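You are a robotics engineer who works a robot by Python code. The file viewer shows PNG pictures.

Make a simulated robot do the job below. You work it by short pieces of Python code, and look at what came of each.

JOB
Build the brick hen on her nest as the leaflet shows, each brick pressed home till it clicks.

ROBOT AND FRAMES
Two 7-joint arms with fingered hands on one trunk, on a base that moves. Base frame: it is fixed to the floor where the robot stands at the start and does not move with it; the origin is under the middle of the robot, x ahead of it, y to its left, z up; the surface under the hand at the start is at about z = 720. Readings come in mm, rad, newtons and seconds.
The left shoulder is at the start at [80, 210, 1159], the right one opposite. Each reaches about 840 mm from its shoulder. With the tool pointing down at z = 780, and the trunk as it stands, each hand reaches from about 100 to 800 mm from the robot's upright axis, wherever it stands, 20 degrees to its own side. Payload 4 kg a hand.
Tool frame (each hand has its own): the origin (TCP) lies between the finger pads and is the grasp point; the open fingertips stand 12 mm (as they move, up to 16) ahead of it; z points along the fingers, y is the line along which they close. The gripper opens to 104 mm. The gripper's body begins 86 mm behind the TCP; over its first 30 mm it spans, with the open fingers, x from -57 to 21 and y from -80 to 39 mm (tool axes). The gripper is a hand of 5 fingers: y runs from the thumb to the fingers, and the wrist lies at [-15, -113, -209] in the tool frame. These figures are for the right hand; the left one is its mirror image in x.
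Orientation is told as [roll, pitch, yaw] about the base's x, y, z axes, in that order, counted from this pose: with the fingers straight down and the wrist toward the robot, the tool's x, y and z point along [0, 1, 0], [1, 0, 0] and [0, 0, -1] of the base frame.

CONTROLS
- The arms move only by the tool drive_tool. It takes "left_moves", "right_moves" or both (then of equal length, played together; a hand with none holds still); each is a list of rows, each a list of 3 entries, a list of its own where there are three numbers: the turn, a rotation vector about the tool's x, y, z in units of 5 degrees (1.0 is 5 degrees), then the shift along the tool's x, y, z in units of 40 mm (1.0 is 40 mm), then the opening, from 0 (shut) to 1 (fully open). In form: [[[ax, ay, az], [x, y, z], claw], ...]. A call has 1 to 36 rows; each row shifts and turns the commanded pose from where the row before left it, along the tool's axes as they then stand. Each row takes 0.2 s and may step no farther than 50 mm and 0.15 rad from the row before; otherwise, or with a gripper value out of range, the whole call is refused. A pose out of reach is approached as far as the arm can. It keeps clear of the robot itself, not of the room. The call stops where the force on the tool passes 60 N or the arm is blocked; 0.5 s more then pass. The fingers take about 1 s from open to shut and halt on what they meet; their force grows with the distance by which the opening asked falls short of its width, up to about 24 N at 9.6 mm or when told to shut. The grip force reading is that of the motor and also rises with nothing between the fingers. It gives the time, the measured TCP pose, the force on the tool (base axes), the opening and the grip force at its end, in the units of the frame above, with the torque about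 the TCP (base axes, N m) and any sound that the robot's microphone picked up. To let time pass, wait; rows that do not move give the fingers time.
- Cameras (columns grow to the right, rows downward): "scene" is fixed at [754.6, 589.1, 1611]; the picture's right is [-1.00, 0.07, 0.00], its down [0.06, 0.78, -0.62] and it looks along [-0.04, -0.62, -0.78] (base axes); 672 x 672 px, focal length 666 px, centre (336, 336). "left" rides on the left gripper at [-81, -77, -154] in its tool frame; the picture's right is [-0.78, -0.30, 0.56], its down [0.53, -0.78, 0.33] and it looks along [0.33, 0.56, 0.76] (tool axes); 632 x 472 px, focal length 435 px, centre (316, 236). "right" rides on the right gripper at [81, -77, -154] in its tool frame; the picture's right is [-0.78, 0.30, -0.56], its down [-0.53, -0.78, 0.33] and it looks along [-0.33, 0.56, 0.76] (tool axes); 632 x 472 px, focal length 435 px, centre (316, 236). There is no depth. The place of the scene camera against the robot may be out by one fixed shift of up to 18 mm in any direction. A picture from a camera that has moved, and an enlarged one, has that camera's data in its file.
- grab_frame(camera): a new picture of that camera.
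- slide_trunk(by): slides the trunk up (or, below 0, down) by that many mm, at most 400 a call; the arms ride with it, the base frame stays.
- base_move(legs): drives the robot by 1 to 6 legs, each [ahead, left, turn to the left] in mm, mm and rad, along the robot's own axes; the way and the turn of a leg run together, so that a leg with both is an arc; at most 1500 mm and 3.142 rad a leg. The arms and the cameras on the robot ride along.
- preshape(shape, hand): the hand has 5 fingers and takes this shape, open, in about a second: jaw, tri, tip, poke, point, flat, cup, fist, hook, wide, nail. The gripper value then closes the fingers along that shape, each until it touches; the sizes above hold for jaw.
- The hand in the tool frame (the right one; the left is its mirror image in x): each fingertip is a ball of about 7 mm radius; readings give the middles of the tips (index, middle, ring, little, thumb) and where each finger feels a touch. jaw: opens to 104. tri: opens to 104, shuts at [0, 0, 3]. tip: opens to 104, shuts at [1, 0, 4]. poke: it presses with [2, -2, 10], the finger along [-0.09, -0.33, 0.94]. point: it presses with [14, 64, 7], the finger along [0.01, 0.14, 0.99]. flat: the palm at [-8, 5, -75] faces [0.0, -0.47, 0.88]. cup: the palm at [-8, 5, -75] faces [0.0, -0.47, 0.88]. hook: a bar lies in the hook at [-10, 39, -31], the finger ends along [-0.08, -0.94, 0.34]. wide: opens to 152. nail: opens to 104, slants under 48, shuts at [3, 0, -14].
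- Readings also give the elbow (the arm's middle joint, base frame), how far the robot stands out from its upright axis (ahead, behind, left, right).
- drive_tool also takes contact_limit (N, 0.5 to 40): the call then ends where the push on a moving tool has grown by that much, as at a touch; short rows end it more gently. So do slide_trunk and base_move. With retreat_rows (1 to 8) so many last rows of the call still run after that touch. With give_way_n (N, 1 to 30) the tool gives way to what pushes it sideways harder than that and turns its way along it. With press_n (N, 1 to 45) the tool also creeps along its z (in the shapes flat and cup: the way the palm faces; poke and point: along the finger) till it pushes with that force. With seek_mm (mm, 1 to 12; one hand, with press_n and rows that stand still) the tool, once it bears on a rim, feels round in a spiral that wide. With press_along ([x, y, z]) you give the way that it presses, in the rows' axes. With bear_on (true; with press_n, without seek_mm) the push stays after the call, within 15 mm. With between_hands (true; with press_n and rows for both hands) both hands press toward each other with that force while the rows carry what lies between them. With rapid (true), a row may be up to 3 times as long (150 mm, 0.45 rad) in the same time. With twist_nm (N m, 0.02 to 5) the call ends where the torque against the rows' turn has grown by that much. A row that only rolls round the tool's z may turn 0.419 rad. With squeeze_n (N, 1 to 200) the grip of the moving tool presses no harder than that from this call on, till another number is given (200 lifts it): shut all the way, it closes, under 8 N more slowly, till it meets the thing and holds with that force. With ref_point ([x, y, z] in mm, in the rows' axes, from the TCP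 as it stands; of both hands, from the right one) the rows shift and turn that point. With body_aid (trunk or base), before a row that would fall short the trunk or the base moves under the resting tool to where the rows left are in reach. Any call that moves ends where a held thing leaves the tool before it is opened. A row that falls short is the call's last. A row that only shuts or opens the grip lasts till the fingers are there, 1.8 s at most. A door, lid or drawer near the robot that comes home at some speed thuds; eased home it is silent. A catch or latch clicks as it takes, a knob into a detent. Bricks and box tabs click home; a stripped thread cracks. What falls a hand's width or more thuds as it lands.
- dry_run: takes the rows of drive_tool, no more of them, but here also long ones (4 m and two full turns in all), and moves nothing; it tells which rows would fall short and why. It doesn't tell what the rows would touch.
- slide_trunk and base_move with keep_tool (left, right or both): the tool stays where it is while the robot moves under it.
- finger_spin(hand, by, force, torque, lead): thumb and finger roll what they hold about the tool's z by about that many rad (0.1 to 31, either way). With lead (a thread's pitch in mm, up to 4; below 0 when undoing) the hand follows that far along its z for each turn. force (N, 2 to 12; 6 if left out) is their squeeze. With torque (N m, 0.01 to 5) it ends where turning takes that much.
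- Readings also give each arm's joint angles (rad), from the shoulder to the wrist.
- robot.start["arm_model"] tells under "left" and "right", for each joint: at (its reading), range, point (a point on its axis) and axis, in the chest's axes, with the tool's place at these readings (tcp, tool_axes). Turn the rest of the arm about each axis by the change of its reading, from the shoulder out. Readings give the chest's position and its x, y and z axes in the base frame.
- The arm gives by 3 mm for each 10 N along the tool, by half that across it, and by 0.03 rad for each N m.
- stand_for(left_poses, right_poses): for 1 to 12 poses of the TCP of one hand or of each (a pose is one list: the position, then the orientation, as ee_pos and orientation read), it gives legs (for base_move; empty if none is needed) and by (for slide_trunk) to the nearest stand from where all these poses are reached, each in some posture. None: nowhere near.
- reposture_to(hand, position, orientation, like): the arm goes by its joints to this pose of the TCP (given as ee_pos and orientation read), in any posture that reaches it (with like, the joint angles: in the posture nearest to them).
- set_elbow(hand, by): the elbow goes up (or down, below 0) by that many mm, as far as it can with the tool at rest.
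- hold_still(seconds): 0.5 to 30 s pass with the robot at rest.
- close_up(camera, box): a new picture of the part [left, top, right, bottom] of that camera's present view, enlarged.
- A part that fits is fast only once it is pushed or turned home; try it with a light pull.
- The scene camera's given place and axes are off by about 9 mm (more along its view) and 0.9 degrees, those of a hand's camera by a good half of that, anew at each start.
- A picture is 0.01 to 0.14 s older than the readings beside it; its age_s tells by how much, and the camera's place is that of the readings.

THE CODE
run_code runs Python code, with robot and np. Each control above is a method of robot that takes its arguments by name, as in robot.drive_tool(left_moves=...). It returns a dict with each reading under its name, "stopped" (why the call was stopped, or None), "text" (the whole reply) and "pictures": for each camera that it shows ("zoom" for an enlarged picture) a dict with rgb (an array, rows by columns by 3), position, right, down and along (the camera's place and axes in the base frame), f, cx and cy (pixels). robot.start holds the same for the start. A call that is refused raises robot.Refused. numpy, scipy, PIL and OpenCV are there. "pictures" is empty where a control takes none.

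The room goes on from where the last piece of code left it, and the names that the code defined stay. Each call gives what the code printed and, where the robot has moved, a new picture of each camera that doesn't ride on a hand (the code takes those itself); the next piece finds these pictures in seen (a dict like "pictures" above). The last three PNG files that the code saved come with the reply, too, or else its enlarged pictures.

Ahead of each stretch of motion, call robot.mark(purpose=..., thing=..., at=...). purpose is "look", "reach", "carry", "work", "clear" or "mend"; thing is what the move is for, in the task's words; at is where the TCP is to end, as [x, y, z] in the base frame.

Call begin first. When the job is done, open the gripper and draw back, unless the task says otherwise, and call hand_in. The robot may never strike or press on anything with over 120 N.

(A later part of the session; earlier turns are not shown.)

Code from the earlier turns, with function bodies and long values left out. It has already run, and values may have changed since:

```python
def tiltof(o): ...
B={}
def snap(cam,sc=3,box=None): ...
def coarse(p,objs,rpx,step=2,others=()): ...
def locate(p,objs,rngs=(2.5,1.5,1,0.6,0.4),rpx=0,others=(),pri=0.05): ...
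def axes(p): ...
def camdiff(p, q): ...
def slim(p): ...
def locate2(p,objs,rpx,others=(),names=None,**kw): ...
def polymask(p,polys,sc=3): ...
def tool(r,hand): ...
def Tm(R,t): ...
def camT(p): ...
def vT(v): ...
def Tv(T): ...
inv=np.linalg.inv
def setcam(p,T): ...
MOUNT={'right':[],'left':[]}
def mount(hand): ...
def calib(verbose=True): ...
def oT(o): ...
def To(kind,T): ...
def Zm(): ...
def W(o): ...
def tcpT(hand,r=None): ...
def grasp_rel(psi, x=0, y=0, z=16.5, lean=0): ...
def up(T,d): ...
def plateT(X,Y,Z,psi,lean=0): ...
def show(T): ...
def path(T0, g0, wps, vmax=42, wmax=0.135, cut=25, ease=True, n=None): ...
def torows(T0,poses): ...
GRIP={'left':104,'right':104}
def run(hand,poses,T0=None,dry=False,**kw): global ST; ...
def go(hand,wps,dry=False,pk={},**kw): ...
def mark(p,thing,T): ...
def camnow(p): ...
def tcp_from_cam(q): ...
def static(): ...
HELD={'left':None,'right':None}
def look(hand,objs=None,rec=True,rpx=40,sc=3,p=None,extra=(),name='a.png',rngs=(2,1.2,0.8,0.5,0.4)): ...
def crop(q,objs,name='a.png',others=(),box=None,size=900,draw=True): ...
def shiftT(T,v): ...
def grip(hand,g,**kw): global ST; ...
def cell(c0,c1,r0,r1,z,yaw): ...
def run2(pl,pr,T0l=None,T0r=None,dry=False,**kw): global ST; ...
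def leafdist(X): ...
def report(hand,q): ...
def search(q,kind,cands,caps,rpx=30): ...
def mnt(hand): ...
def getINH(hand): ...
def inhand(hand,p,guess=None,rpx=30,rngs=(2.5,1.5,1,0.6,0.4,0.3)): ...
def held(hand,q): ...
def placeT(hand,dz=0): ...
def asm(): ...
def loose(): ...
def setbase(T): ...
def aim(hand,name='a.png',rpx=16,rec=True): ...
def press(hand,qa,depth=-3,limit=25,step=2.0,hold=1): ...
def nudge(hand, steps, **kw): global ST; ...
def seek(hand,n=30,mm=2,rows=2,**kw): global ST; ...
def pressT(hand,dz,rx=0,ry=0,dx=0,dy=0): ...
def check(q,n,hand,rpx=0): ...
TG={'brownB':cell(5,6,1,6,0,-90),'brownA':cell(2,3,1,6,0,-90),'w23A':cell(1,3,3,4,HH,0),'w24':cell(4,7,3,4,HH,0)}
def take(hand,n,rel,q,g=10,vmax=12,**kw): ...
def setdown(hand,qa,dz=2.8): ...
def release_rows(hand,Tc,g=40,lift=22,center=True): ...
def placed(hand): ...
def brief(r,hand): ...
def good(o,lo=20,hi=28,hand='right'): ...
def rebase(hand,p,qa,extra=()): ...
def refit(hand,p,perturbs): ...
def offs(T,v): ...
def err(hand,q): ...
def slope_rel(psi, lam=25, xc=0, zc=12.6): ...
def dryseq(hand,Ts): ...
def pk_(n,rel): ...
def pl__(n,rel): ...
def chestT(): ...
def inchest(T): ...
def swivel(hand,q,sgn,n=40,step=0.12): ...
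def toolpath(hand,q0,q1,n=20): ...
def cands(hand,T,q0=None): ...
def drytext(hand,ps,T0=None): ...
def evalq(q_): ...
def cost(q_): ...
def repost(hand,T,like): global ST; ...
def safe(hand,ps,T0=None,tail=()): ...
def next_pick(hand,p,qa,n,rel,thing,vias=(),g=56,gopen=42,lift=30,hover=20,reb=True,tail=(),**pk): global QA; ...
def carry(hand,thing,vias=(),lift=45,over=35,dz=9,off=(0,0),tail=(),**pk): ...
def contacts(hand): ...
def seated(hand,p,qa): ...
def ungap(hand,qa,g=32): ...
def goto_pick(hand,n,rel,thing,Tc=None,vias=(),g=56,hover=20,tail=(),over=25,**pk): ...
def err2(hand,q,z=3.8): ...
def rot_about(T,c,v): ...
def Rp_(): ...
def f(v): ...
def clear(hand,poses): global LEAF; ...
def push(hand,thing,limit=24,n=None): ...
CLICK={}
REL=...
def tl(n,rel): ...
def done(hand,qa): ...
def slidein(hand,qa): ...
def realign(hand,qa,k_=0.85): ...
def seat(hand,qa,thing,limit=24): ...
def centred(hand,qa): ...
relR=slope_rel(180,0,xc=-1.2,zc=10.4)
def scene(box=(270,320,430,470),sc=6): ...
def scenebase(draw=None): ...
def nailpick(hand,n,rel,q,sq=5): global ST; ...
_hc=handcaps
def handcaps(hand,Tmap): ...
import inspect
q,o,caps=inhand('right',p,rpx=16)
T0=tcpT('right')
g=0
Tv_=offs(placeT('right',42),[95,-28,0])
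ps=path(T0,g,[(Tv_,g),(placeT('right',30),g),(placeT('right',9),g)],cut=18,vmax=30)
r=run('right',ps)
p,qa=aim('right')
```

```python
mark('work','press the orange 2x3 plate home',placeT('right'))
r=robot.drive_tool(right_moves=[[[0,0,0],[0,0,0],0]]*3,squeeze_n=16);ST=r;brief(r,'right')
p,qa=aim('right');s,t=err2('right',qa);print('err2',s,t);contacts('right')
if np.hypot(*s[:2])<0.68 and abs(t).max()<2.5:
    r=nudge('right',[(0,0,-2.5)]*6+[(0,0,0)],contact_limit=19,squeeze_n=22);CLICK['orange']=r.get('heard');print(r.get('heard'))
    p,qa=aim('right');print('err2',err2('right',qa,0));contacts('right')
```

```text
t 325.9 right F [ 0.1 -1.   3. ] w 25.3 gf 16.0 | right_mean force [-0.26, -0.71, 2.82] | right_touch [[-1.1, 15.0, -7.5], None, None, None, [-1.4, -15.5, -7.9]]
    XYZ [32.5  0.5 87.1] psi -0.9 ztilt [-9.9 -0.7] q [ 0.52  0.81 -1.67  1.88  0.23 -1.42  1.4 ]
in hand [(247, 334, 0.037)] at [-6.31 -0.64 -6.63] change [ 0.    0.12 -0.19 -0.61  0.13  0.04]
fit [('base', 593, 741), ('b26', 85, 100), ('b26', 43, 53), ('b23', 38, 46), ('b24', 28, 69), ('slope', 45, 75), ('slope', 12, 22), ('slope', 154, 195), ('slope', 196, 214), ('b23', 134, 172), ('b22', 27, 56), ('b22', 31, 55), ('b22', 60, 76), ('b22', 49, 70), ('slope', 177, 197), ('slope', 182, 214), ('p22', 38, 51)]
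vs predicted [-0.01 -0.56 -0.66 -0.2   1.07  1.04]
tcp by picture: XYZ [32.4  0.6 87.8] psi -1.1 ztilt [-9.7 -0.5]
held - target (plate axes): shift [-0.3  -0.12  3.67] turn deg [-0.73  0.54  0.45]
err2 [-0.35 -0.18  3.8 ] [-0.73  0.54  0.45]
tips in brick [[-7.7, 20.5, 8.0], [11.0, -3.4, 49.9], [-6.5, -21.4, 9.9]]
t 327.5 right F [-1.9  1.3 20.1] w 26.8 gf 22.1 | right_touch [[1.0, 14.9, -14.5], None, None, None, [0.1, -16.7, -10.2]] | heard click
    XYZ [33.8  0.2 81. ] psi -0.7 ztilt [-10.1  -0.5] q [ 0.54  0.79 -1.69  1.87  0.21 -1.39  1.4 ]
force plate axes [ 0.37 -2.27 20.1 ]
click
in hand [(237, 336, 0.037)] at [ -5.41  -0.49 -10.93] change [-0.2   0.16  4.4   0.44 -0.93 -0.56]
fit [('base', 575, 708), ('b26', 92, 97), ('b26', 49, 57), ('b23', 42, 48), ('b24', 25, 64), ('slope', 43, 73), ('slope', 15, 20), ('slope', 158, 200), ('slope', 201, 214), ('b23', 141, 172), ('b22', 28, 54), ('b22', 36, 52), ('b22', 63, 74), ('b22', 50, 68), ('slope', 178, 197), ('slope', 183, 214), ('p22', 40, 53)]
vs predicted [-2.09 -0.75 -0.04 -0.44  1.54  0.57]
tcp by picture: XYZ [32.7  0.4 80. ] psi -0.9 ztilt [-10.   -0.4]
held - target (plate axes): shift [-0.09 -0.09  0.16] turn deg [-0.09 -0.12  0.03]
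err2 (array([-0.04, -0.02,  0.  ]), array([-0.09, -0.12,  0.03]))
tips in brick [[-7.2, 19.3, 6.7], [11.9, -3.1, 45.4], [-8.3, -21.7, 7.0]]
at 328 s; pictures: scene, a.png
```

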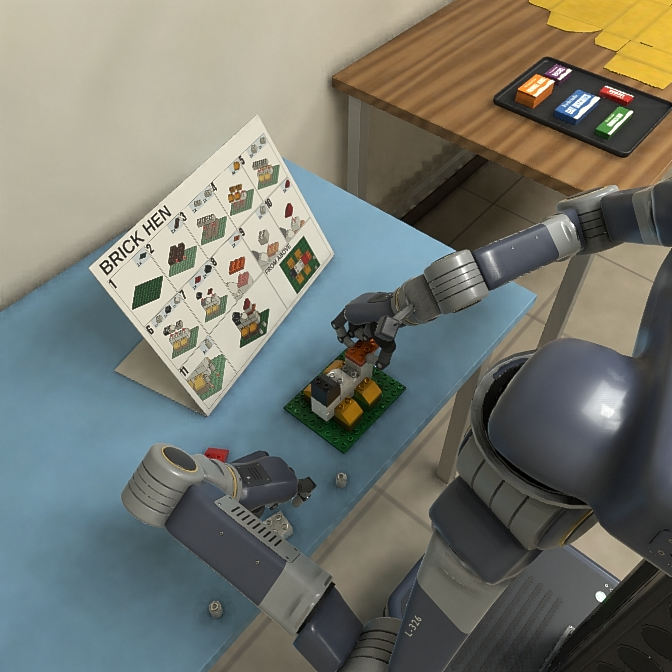

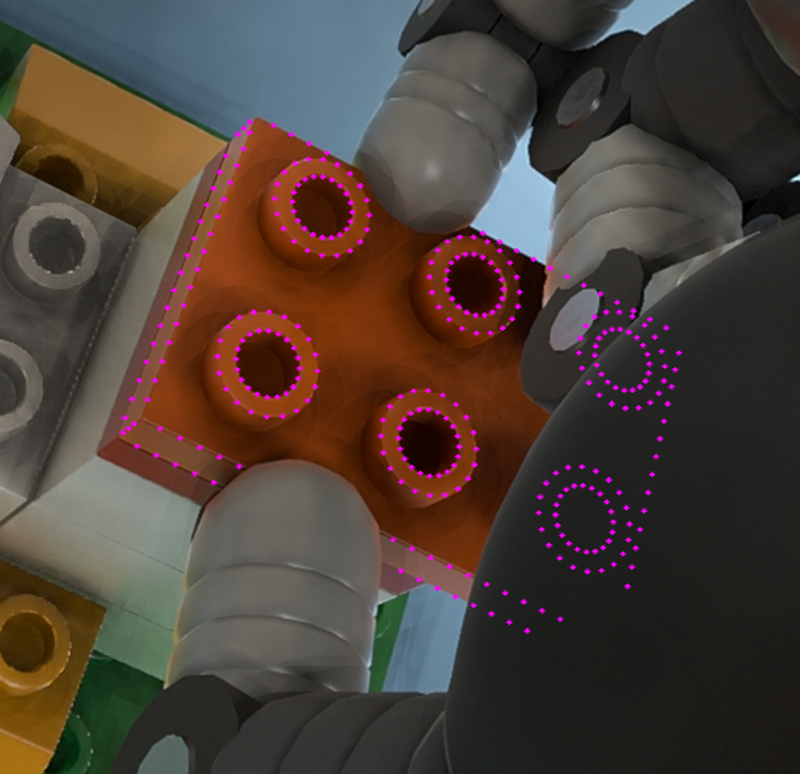

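```python
done('right',qa)
Tc=Zm()@tcp_from_cam(qa);Tcmd=up(Tc,-6.5)
Tp=plateT(235,-115,135,20)
ps=[(up(Tc,-3.5),0),(up(Tc,-0.5),30)]
rel_,T1,T2=release_rows('right',Tc,44,36)
ps+=rel_+path(T1,44,[(T2,44),(offs(T2,[45,-20,20]),44),(Tp,44)],cut=18)
print(len(ps),clear('right',ps));safe('right',ps,Tcmd)
placed('right');mark('clear','orange 2x3 plate',Tp)
r=run('right',ps,T0=Tcmd);print(r.get('heard'))
scenebase('b.png')
```

```text
DONE? orange True [-0.04 -0.02  0.  ] [-0.09 -0.12  0.03]
14 164
t 331.3 right F [ 0.2  0.8 -0.8] w 44.2 gf 0.1
    XYZ [ 233.5 -115.3  133.7] psi 19.8 ztilt [0.3 0.1] q [ 1.59  1.35 -2.17  2.44  0.49 -0.89  0.83]
err tool [1.47 0.24 1.28] [ 0.   -0.29  0.21]
None
scene: plate moved [0.25 0.18 0.   0.   0.   0.04] [(1082, 1192, 0.033)] from start [ 4.7  -7.79  0.  ] -0.3113994690395998
at 331 s; pictures: scene, b.png
```

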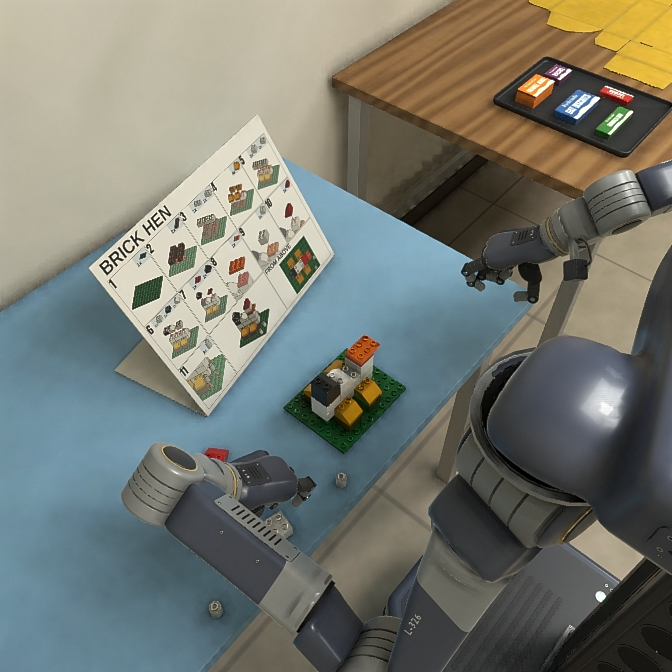

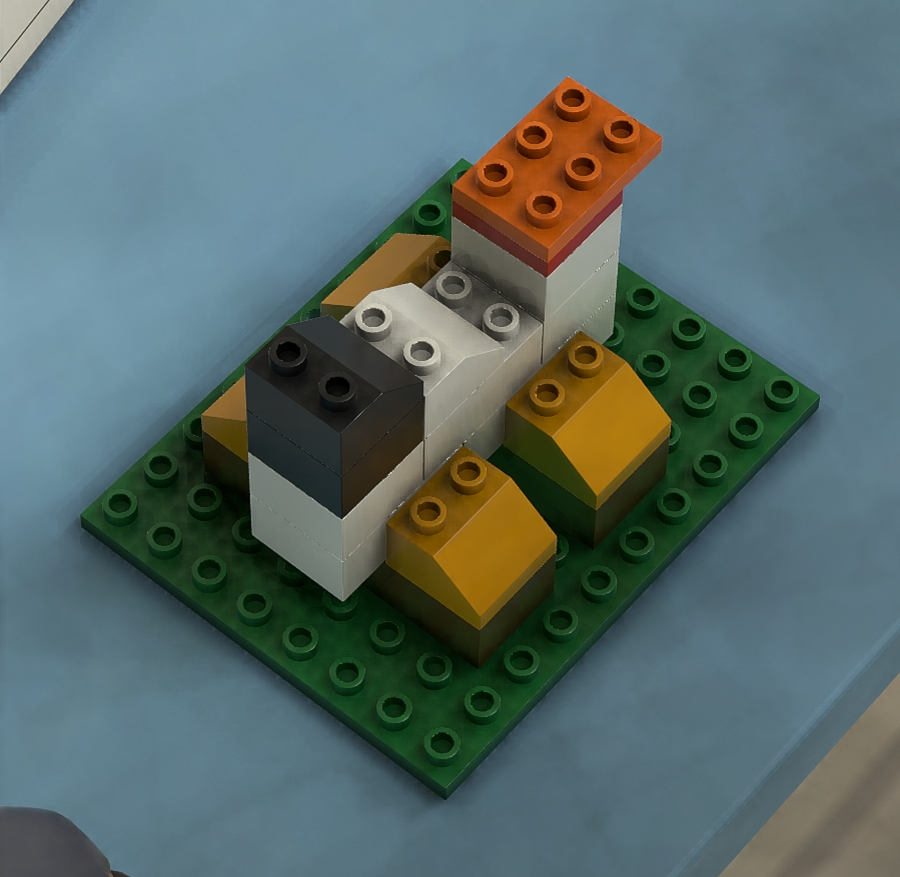

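```python
n='w22A';Tg=W(B[n])@REL[n];mark('reach','white 2x2 brick',Tg)
r=robot.preshape(shape='tri',hand='left');ST=r;GRIP['left']=104;brief(r,'left')
p,q=look('left',objs=loose());check(q,n,'left')
Tc=Zm()@tcp_from_cam(q);Tg=W(B[n])@REL[n]
ps=path(Tc,104,[(up(Tg,12),60),(Tg,52)],vmax=10,cut=5)
print(len(ps),[round(g) for _,g in ps])
r=run('left',ps,T0=Tc);assert not r['stopped']
r=grip('left',10,squeeze_n=200);HELD['left']=n
p=snap('left');MOUNT['left'].append(inv(tcpT('left'))@camT(p))
q,o,caps=inhand('left',p,guess=inv(REL[n]));crop(q,[o],others=caps,size=600,name='b.png');print('tilt on table',tiltof(o));contacts('left')
```

```text
t 332.2 left F [-0.3  0.3 -0.5] w 93.6 gf 0.0
    XYZ [-236.9  -72.1   47.7] psi -104.1 ztilt [ 0.  -0.2] q [ 1.33  0.54 -1.17  1.57  1.16 -1.94 -1.72]
fit [('b22', 270, 286), ('b22', 39, 136), ('egg', 38, 41)]
vs predicted [ 0.42  1.08 -0.47 -0.09 -0.22  0.24]
tcp by picture: XYZ [-236.6  -71.4   48.4] psi -104.1 ztilt [ 0.  -0.2]
w22A [(262, 286, 0.029)] shift [-266.02  -70.2   -95.8 ] turn [   0.04    0.08 -104.22]
5 [94, 73, 58, 54, 52]
t 334.4 left F [ 1.2 -0.2 -0.8] w 51.7 gf 0.1
    XYZ [-232.6  -71.9   17.9] psi -104.5 ztilt [-0.3  0. ] q [ 1.39  0.58 -1.33  1.51  1.19 -1.81 -1.76]
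err tool [-1.35  1.66  0.84] [ 0.34 -0.05  0.31]
t 335.7 left F [0.6 0.2 0.2] w 24.4 gf 24.3 | left_mean force [-0.14, 0.01, 0.29] | left_touch [[-8.0, 15.5, 4.3], [8.8, 16.1, 4.4], None, None, [-0.3, -16.3, 3.4]]
    XYZ [-232.5  -71.9   17.8] psi -104.5 ztilt [-0.3  0. ] q [ 1.39  0.58 -1.33  1.51  1.19 -1.81 -1.76]
in hand [(218, 237, 0.034)] at [-0.29  0.43 17.2 ] change [ 0.43 -0.29  1.5   0.57  1.01  1.65]
tilt on table [-1.42 -0.29]
tips in brick [[18.8, -7.9, 13.7], [19.9, 8.4, 13.7], [-20.4, 1.0, 13.5]]
at 336 s; pictures: scene, b.png
```

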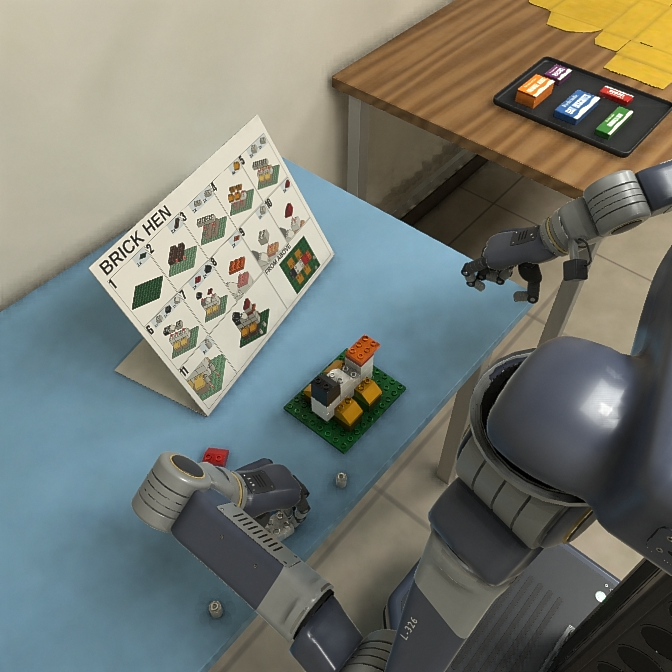

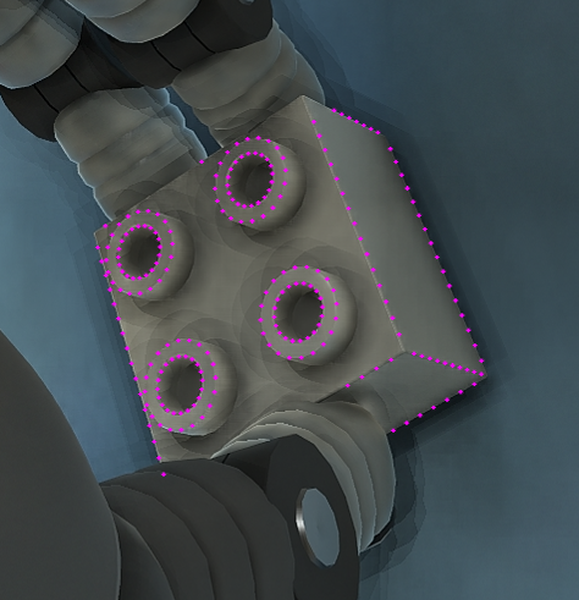

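```python
p,qa=carry('left','white 2x2 brick',vias=[plateT(-130,-58,140,-62),plateT(-25,-25,155,-15)],lift=45,over=32,dz=9)
print(err2('left',qa,9))
```

```text
rows 17 leaflet 195 XYZ [ 31.5  -0.7 122.2] psi -1.6 ztilt [0.6 1. ]
t 340.3 left F [-0.5  0.9  1.3] w 24.3 gf 23.8 | left_touch [[-8.9, 16.4, 3.7], [9.1, 15.5, 4.2], None, None, [0.7, -16.3, 3.3]]
    XYZ [ 30.5   0.1 123.7] psi -1.5 ztilt [0.8 1. ] q [ 0.29  0.52 -1.22  1.93 -0.04 -1.7   0.96]
err tool [ 1.08  0.84 -1.45] [-0.01 -0.25 -0.18]
in hand [(220, 239, 0.023)] at [ 0.34  0.23 17.4 ] change [-0.19  0.63 -0.23 -0.11 -0.15 -1.26]
fit [('base', 651, 703), ('b26', 53, 61), ('b24', 57, 80), ('slope', 85, 92), ('slope', 151, 189), ('b23', 23, 47), ('b22', 31, 63), ('b22', 30, 57), ('slope', 22, 45), ('p22', 30, 36), ('p23', 167, 192)]
vs predicted [-0.26  0.74 -0.47  0.81 -0.15 -0.17]
tcp by picture: XYZ [ 29.7   0.4 124.7] psi -1.6 ztilt [0.9 1.2]
held - target (plate axes): shift [-2.37  0.97 11.3 ] turn deg [ 0.33 -0.4  -1.2 ]
(array([-2.52,  1.12, 10.96]), array([ 0.33, -0.4 , -1.2 ]))
at 340 s; pictures: scene, a.png
```

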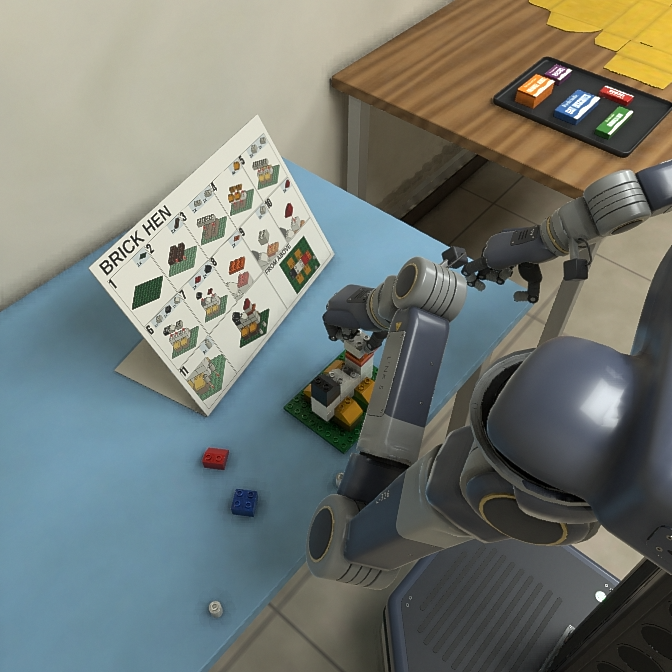

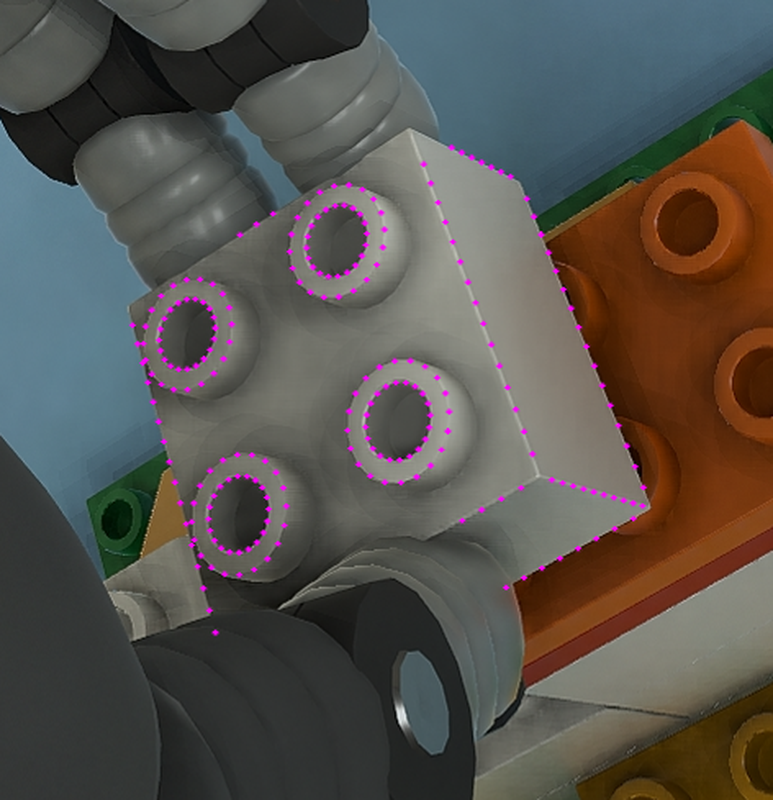

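```python
p,qa=seat('left',qa,'white 2x2 brick',22);print(CLICK.get('w22A'),err2('left',qa,0))
```

```text
t 341.3 left F [ 0.2 -0.1  2.6] w 24.3 gf 24.4 | left_touch [[-8.4, 15.3, 4.2], [10.5, 16.0, 3.5], None, None, [1.8, -16.2, 3.2]]
    XYZ [ 33.4   0.8 117.4] psi -0.6 ztilt [0.4 0.7] q [ 0.28  0.53 -1.23  1.9  -0.05 -1.7   1.  ]
err tool [-1.17  1.35 -1.11] [0.13 0.04 0.16]
in hand [(222, 238, 0.021)] at [ 0.51  0.24 17.23] change [-0.01  0.16  0.16  0.09  0.23 -0.15]
fit [('base', 671, 718), ('b26', 53, 58), ('b24', 54, 90), ('slope', 14, 16), ('slope', 61, 75), ('slope', 138, 186), ('b23', 15, 34), ('b22', 32, 63), ('b22', 21, 52), ('p22', 23, 28), ('p23', 143, 163)]
vs predicted [ 0.73  0.94 -0.12  0.62 -0.01 -0.43]
tcp by picture: XYZ [ 33.    0.5 117.5] psi -0.5 ztilt [0.4 0.9]
held - target (plate axes): shift [0.58 0.97 4.21] turn deg [-0.24  0.14 -0.28]
err2 (array([0.41, 1.11, 3.88]), array([-0.24,  0.14, -0.28]))
t 342.0 left F [ 0.6 -1.5  3. ] w 24.1 gf 23.9 | left_touch [[-8.2, 15.9, 4.1], [9.7, 15.8, 4.2], None, None, [0.7, -15.0, 2.9]]
    XYZ [ 32.6  -0.2 116.8] psi 0.1 ztilt [0.3 0.8] q [ 0.27  0.52 -1.24  1.9  -0.06 -1.71  1.01]
err tool [-0.14  0.35  0.56] [ 0.18  0.13 -0.46]
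in hand [(223, 239, 0.025)] at [ 0.42  0.33 17.23] change [ 0.07 -0.07  0.03 -0.08 -0.26  0.01]
fit [('base', 673, 723), ('b26', 58, 62), ('b24', 66, 86), ('slope', 16, 20), ('slope', 46, 62), ('slope', 146, 192), ('b23', 22, 29), ('b22', 37, 63), ('b22', 25, 48), ('slope', 10, 27), ('p22', 22, 25), ('p23', 144, 160)]
vs predicted [-0.64  2.06 -1.27  0.82 -0.05  0.56]
tcp by picture: XYZ [ 32.3  -0.8 116.7] psi 0.1 ztilt [0.4 1. ]
held - target (plate axes): shift [ 0.04 -0.21  3.46] turn deg [0.11 0.03 0.3 ]
err2 (array([ 0.21, -0.35,  3.8 ]), array([0.11, 0.03, 0.3 ]))
t 343.9 left F [-0.1 -2.1  4.9] w 23.7 gf 23.6 STOP: stopped in row 7 (left hand): the force on the tool changed by as much as was asked; the commanded pose now li | left_touch [[-8.1, 14.8, 4.6], [8.5, 15.2, 2.7], None, None, [1.2, -16.4, 3.7]] | heard click
    XYZ [ 32.6  -0.1 112.4] psi 0.1 ztilt [0.7 1.5] q [ 0.29  0.5  -1.24  1.9  -0.08 -1.68  1.  ]
force plate axes [1.59 1.38 4.9 ]
in hand [(221, 238, 0.022)] at [ 0.23 -0.57 16.79] change [-0.92 -0.17  0.41  0.33  0.55 -0.1 ]
fit [('base', 639, 705), ('b26', 52, 55), ('b24', 61, 80), ('slope', 19, 21), ('slope', 28, 38), ('slope', 145, 184), ('b23', 11, 21), ('b22', 32, 63), ('b22', 20, 41), ('p22', 19, 22), ('p23', 143, 156)]
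vs predicted [-0.74  1.77 -0.12  1.02 -0.13  0.08]
tcp by picture: XYZ [ 32.   -0.  112.9] psi 0.0 ztilt [0.7 1.5]
held - target (plate axes): shift [ 0.02 -0.15  0.02] turn deg [0.09 0.03 0.19]
click (array([ 0.01, -0.15,  0.  ]), array([0.09, 0.03, 0.19]))
at 344 s; pictures: scene, a.png
```

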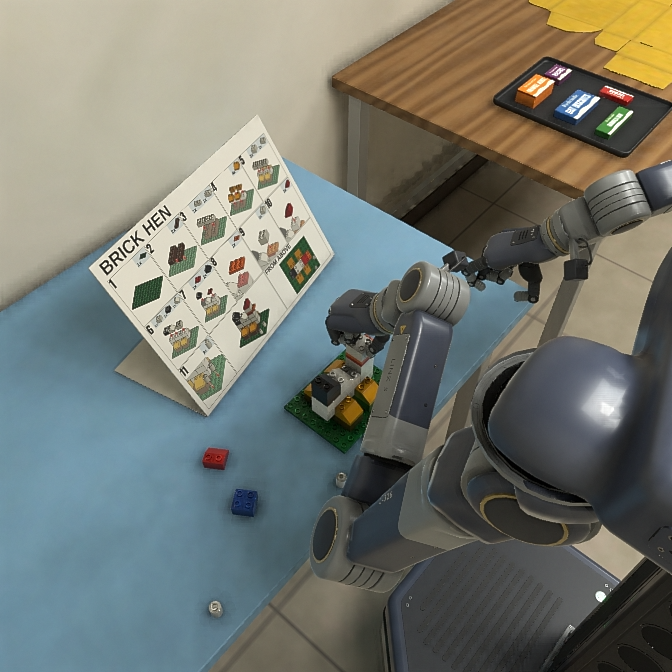

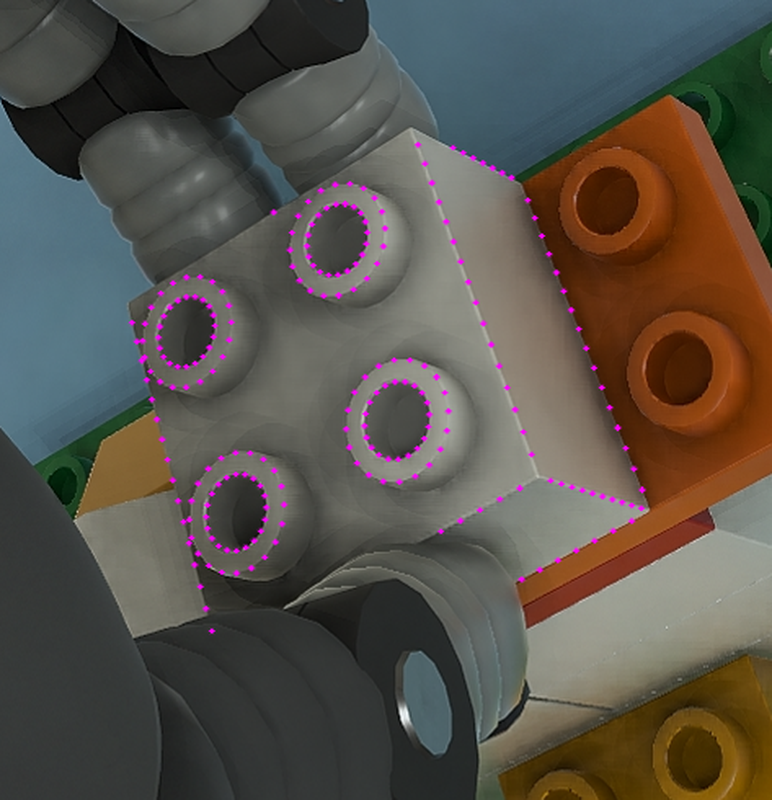

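```python
done('left',qa)
print(show(pk_('redsl',relR)),show(pl__('redsl',relR)))
q=next_pick('left',p,qa,'redsl',relR,'red slope',vias=[plateT(-60,5,168,-45),plateT(-175,55,125,-120)],g=56,gopen=42,lift=34,hover=22)
```

```text
DONE? w22A True [ 0.01 -0.15  0.  ] [0.09 0.03 0.19]
XYZ [-213.4   77.8   14.3] psi -147.5 ztilt [ 0. -0.] XYZ [ 33.2   0.  129.5] psi -0.0 ztilt [ 0. -0.]
fit [('slope', 10, 30)]
vs predicted [ 0.53 -0.32  2.5   1.54 -4.54  2.83]
tcp by picture: XYZ [ 31.2   3.9 112.7] psi -0.1 ztilt [-0.2  1.9]
plate moved False [ 1.23  0.28  0.   -0.16  0.03  0.11]
rows 26 leaflet 51 XYZ [-214.5   77.9   14.3] psi -147.6 ztilt [-0. -0.]
t 350.3 left F [-0.3  0.6  0.1] w 55.2 gf 0.0
    XYZ [-215.4   76.1   33.1] psi -147.9 ztilt [-0.5 -0.6] q [ 0.46  1.09 -1.22  0.58  1.42 -1.87 -2.45]
err tool [-1.82  1.04  3.24] [-0.23 -0.74  0.23]
fit [('b22', 213, 262), ('slope', 217, 222), ('egg', 75, 92)]
vs predicted [ 1.91 -1.9  -0.51 -0.11 -0.7   0.46]
tcp by picture: XYZ [-214.9   78.2   33.4] psi -147.9 ztilt [-0.4 -0.6]
at 350 s; pictures: scene, a.png
```

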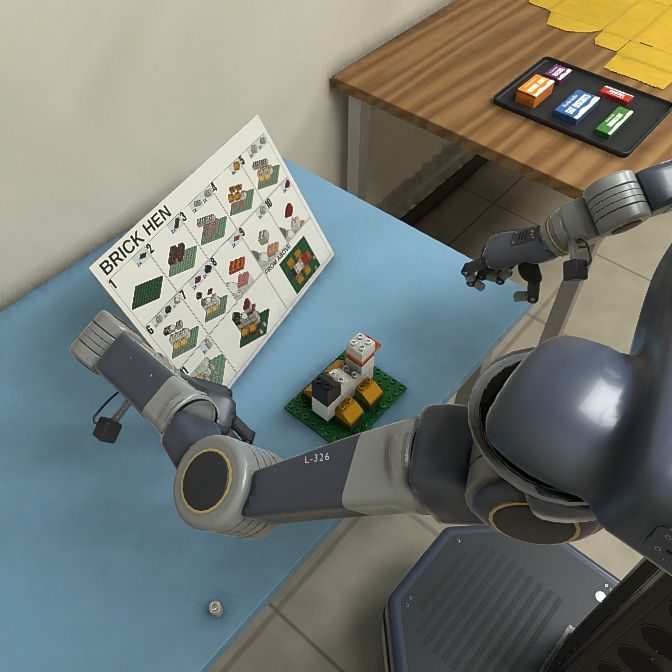

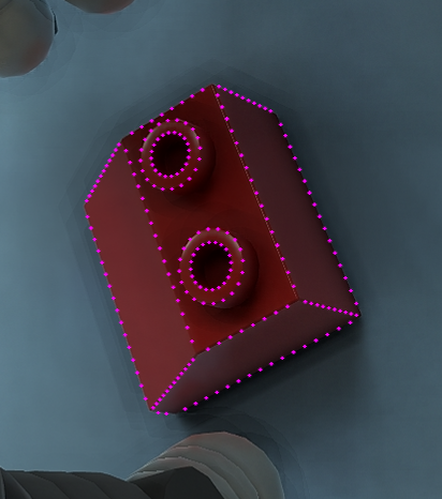

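```python
o=take('left','redsl',relR,q);contacts('left')
```

```text
t 351.4 left F [-0.6  0.7 -0.2] w 55.2 gf 0.1
    XYZ [-213.6   76.9   14.7] psi -147.8 ztilt [ 0.2 -0.2] q [ 0.44  1.07 -1.21  0.52  1.41 -1.83 -2.5 ]
err tool [ 0.13  1.36 -0.36] [-0.29  0.06  0.22]
t 352.5 left F [0.2 0.4 0.3] w 25.9 gf 23.7 | left_mean force [-0.14, 0.03, 0.47] | left_touch [[-8.3, 16.1, 4.1], [8.6, 14.7, 4.0], None, None, [0.1, -16.7, 3.1]]
    XYZ [-213.6   77.3   14.8] psi -147.8 ztilt [ 0.2 -0.2] q [ 0.44  1.07 -1.21  0.52  1.41 -1.83 -2.5 ]
in hand [(168, 175, 0.042)] at [-0.19  0.08 14.44] change [-1.39 -0.08 -0.14  1.01  0.71  1.18]
tilt on table [-0.83 -0.44]
tips in brick [[-9.1, -19.9, 10.9], [8.5, -19.6, 11.1], [0.5, 21.6, 11.6]]
at 353 s; pictures: scene, b.png
```

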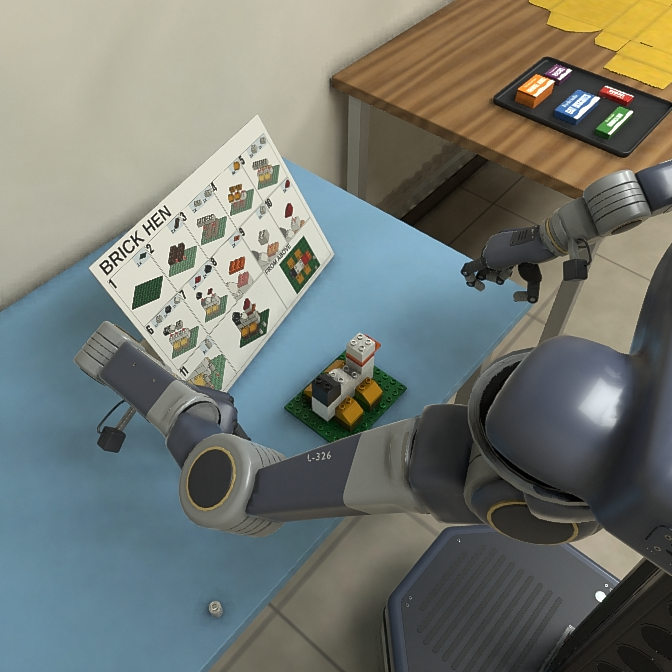

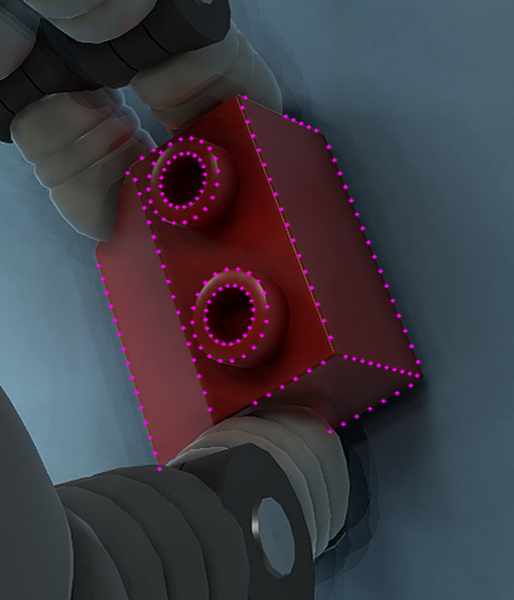

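```python
p,qa=carry('left','red slope',vias=[plateT(-175,55,130,-118),plateT(-60,8,172,-42)],lift=50,over=32,dz=9)
print(err2('left',qa,9));contacts('left')
```

```text
rows 23 leaflet 50 XYZ [ 32.   -0.3 138.7] psi -1.2 ztilt [-0.7  1. ]
t 358.2 left F [-0.3  0.4 -0.2] w 22.0 gf 24.0 | left_touch [[-8.6, 14.5, 3.6], [9.1, 14.9, 4.4], None, None, [0.2, -17.6, 2.5]]
    XYZ [ 29.9  -2.2 138.7] psi -0.9 ztilt [-0.8  1.3] q [ 0.26  0.63 -1.26  1.93  0.02 -1.78  1.05]
err tool [ 2.09 -1.89 -0.01] [-0.25  0.08 -0.26]
in hand [(161, 171, 0.053)] at [ 0.29 -0.74 14.79] change [ 0.52  0.81 -0.34 -0.06 -0.26 -3.45]
fit [('base', 679, 730), ('b26', 63, 67), ('b26', 11, 17), ('b24', 56, 87), ('slope', 101, 124), ('slope', 156, 198), ('b23', 28, 56), ('b22', 35, 63), ('b22', 38, 57), ('slope', 41, 66), ('p22', 31, 39), ('p23', 150, 174), ('b22', 74, 82)]
vs predicted [-0.23 -0.34  0.17 -0.14 -0.07 -1.47]
tcp by picture: XYZ [ 31.   -1.1 137.9] psi -0.7 ztilt [-0.7  1.4]
held - target (plate axes): shift [-1.46 -1.5   7.84] turn deg [ 0.41  0.27 -2.95]
(array([-0.85, -2.  ,  9.  ]), array([ 0.41,  0.27, -2.95]))
tips in brick [[-7.9, -18.3, 11.3], [8.2, -19.3, 11.6], [-0.0, 21.1, 10.5]]
at 358 s; pictures: scene, a.png
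```

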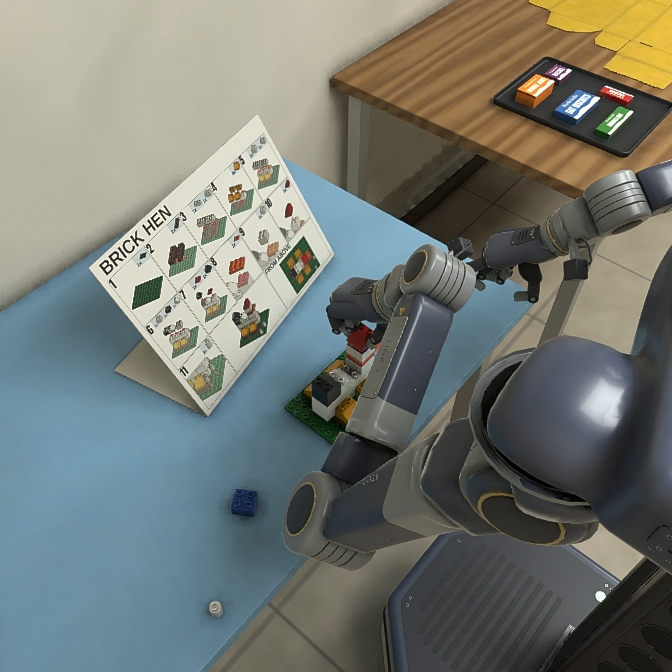

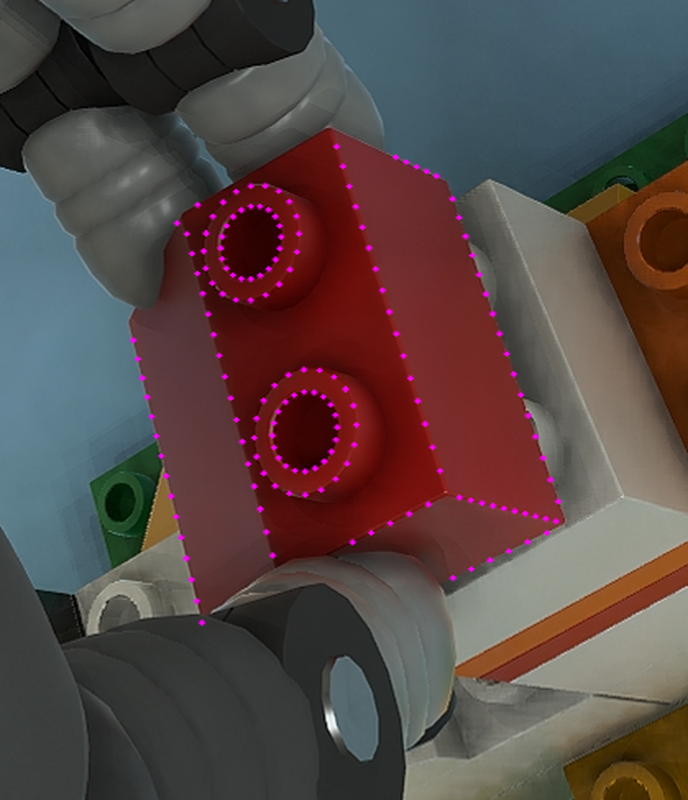

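```python
p,qa=seat('left',qa,'red slope',22);print(CLICK.get('redsl'),err2('left',qa,0))
```

```text
t 359.6 left F [0.3 1.1 2.1] w 22.2 gf 23.4 | left_touch [[-9.0, 14.4, 4.8], [7.8, 14.4, 3.4], None, None, [-1.3, -16.6, 2.8]]
    XYZ [ 33.4   0.1 133.8] psi 1.7 ztilt [-0.5  0.7] q [ 0.22  0.63 -1.24  1.9   0.01 -1.8   1.09]
err tool [-1.03 -0.4  -0.97] [0.25 0.04 0.56]
in hand [(161, 171, 0.033)] at [-0.56 -0.93 14.63] change [-0.86  0.16  0.13 -0.24 -0.12  2.48]
fit [('base', 682, 735), ('b26', 56, 63), ('b24', 70, 91), ('slope', 11, 16), ('slope', 20, 20), ('slope', 53, 73), ('slope', 146, 188), ('b23', 22, 35), ('b22', 33, 61), ('b22', 37, 56), ('slope', 41, 63), ('p22', 28, 32), ('p23', 150, 166), ('b22', 55, 65)]
vs predicted [-0.11 -0.73  1.16  0.16 -0.22 -1.33]
tcp by picture: XYZ [ 33.7   1.3 134.1] psi 1.9 ztilt [-0.6  0.8]
held - target (plate axes): shift [2.14 0.6  4.2 ] turn deg [0.07 0.19 2.17]
err2 (array([1.93, 0.76, 3.8 ]), array([0.07, 0.19, 2.17]))
t 360.4 left F [-0.3 -1.8  4.1] w 22.5 gf 23.9 | left_touch [[-9.2, 15.3, 3.9], [7.9, 13.4, 2.5], None, None, [-1.1, -17.2, 3.5]]
    XYZ [ 31.2   1.6 134.2] psi 0.6 ztilt [-0.5  0.5] q [ 0.25  0.64 -1.26  1.91  0.03 -1.78  1.08]
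err tool [ 0.38  0.91 -0.46] [ 0.22  0.01 -0.18]
in hand [(161, 172, 0.034)] at [-0.94 -0.94 14.46] change [-0.36 -0.    0.18  0.09  0.1   0.93]
fit [('base', 691, 736), ('b26', 60, 64), ('b24', 65, 89), ('slope', 18, 22), ('slope', 72, 92), ('slope', 147, 191), ('b23', 19, 40), ('b22', 28, 61), ('b22', 35, 56), ('slope', 44, 62), ('p22', 28, 33), ('p23', 150, 168), ('b22', 58, 70)]
vs predicted [-0.9  -0.34 -0.2  -0.25 -0.35 -1.55]
tcp by picture: XYZ [ 31.9   1.3 133.9] psi 0.9 ztilt [-0.5  0.8]
held - target (plate axes): shift [0.73 0.61 4.21] turn deg [-0.02  0.02  2.05]
err2 (array([0.51, 0.77, 3.8 ]), array([-0.02,  0.02,  2.05]))
t 361.3 left F [ 0.  -1.1  1. ] w 22.5 gf 24.0 | left_touch [[-9.1, 14.8, 4.4], [7.5, 14.1, 3.6], None, None, [-0.6, -16.4, 2.7]]
    XYZ [ 30.1  -0.7 132.4] psi -0.7 ztilt [-0.6  0.6] q [ 0.27  0.63 -1.27  1.92  0.04 -1.77  1.06]
err tool [ 1.11 -1.44  2.07] [0.2  0.17 0.17]
in hand [(157, 171, 0.033)] at [-0.85 -0.87 14.55] change [ 0.1  -0.07 -0.12 -0.38  0.06 -0.38]
fit [('base', 691, 733), ('b26', 61, 66), ('b24', 57, 87), ('slope', 16, 20), ('slope', 80, 100), ('slope', 156, 195), ('b23', 15, 44), ('b22', 36, 61), ('b22', 28, 56), ('slope', 38, 65), ('p22', 32, 36), ('p23', 146, 170), ('b22', 54, 74)]
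vs predicted [ 0.13 -0.72  0.96  0.28  0.29 -0.9 ]
tcp by picture: XYZ [ 31.3   0.5 133.4] psi -0.6 ztilt [-0.5  0.7]
held - target (plate axes): shift [ 0.02 -0.24  3.63] turn deg [0.26 0.02 0.2 ]
err2 (array([ 0.11, -0.32,  3.8 ]), array([0.26, 0.02, 0.2 ]))
t 363.1 left F [-0.6  0.6  6. ] w 23.1 gf 24.2 STOP: stopped in row 7 (left hand): the force on the tool changed by as much as was asked; the commanded pose now li | left_touch [[-8.7, 14.0, 4.0], [8.8, 13.6, 2.3], None, None, [-0.2, -17.2, 2.0]] | heard click
    XYZ [ 29.9   1.4 129.4] psi -1.0 ztilt [-0.3  1. ] q [ 0.29  0.61 -1.28  1.92  0.02 -1.74  1.05]
force plate axes [-0.02 -0.85  6.  ]
in hand [(159, 170, 0.031)] at [-0.02 -1.13 14.07] change [ 0.82  0.23  0.48  0.49 -0.32  0.3 ]
fit [('base', 675, 719), ('b26', 57, 59), ('b24', 63, 88), ('slope', 14, 16), ('slope', 79, 88), ('slope', 147, 188), ('b23', 19, 44), ('b22', 29, 63), ('b22', 33, 57), ('slope', 28, 65), ('p22', 28, 36), ('p23', 155, 170), ('b22', 47, 67)]
vs predicted [ 1.69 -1.52 -0.38  0.89 -0.17 -0.52]
tcp by picture: XYZ [ 32.    0.7 129.3] psi -1.0 ztilt [-0.2  1.1]
held - target (plate axes): shift [-0.04 -0.14 -0.06] turn deg [ 0.22 -0.    0.04]
click (array([-0.01, -0.17, -0.  ]), array([ 0.22, -0.  ,  0.04]))
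at 363 s; pictures: scene, a.png
```

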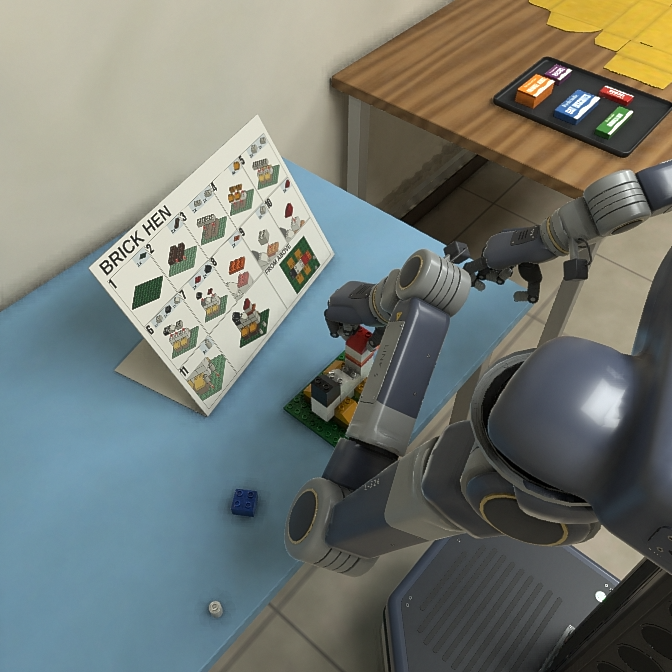

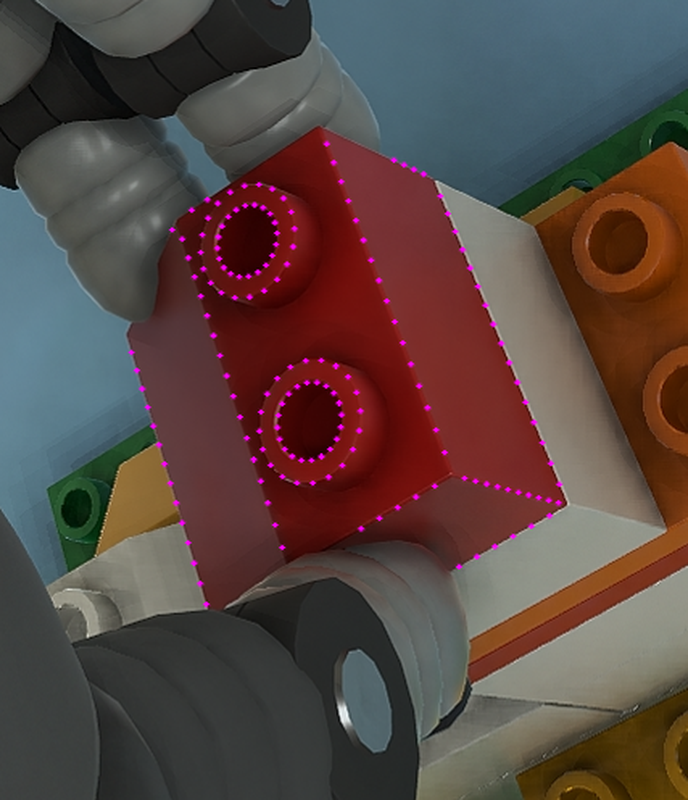

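```python
done('left',qa);P_R,QA_R=p,qa
z1=robot.close_up(camera='scene',box=[165,335,245,420])['pictures']['zoom']['rgb']
z2=robot.close_up(camera='scene',box=[265,225,335,305])['pictures']['zoom']['rgb']
from PIL import Image
Image.fromarray(z1).save('z1.png');Image.fromarray(z2).save('z2.png')
print(TG['eggA'][:3,3],TG['eggB'][:3,3])
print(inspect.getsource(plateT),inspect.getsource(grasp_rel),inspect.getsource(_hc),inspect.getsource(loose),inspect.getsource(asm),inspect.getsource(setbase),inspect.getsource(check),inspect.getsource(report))
```

```text
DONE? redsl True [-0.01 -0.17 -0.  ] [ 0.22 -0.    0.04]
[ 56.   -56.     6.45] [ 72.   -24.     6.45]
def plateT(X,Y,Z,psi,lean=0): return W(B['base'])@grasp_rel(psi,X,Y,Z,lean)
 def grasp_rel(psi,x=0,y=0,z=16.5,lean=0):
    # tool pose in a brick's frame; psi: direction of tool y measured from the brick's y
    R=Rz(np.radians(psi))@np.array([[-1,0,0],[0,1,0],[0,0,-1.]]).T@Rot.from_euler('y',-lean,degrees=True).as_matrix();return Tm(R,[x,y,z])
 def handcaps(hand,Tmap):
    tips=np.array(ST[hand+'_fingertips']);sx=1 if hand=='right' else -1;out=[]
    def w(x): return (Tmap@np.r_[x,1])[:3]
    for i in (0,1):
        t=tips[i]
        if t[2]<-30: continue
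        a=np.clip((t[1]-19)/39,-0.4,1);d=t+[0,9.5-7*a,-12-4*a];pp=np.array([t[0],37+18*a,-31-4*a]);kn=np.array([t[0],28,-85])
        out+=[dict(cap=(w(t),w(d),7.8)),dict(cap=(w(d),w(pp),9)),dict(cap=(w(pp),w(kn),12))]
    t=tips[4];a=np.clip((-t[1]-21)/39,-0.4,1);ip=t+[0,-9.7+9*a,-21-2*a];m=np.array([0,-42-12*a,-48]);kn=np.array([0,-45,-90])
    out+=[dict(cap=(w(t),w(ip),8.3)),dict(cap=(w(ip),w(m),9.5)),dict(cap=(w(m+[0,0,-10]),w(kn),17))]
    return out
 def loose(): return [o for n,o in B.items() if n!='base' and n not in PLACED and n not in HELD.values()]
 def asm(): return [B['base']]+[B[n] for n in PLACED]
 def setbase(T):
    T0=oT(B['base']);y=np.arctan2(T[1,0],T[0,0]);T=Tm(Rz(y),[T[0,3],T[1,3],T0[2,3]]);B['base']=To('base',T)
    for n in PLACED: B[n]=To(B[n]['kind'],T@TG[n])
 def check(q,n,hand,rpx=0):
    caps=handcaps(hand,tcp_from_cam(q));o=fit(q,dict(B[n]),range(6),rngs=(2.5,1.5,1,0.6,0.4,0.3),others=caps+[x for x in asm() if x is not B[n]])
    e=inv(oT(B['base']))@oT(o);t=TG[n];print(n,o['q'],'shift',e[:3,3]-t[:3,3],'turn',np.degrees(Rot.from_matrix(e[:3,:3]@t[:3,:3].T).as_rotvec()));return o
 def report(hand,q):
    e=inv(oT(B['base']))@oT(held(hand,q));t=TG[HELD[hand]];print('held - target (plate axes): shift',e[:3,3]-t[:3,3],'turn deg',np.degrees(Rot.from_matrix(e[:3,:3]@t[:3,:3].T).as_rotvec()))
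at 363 s; pictures: z1.png, z2.png
```

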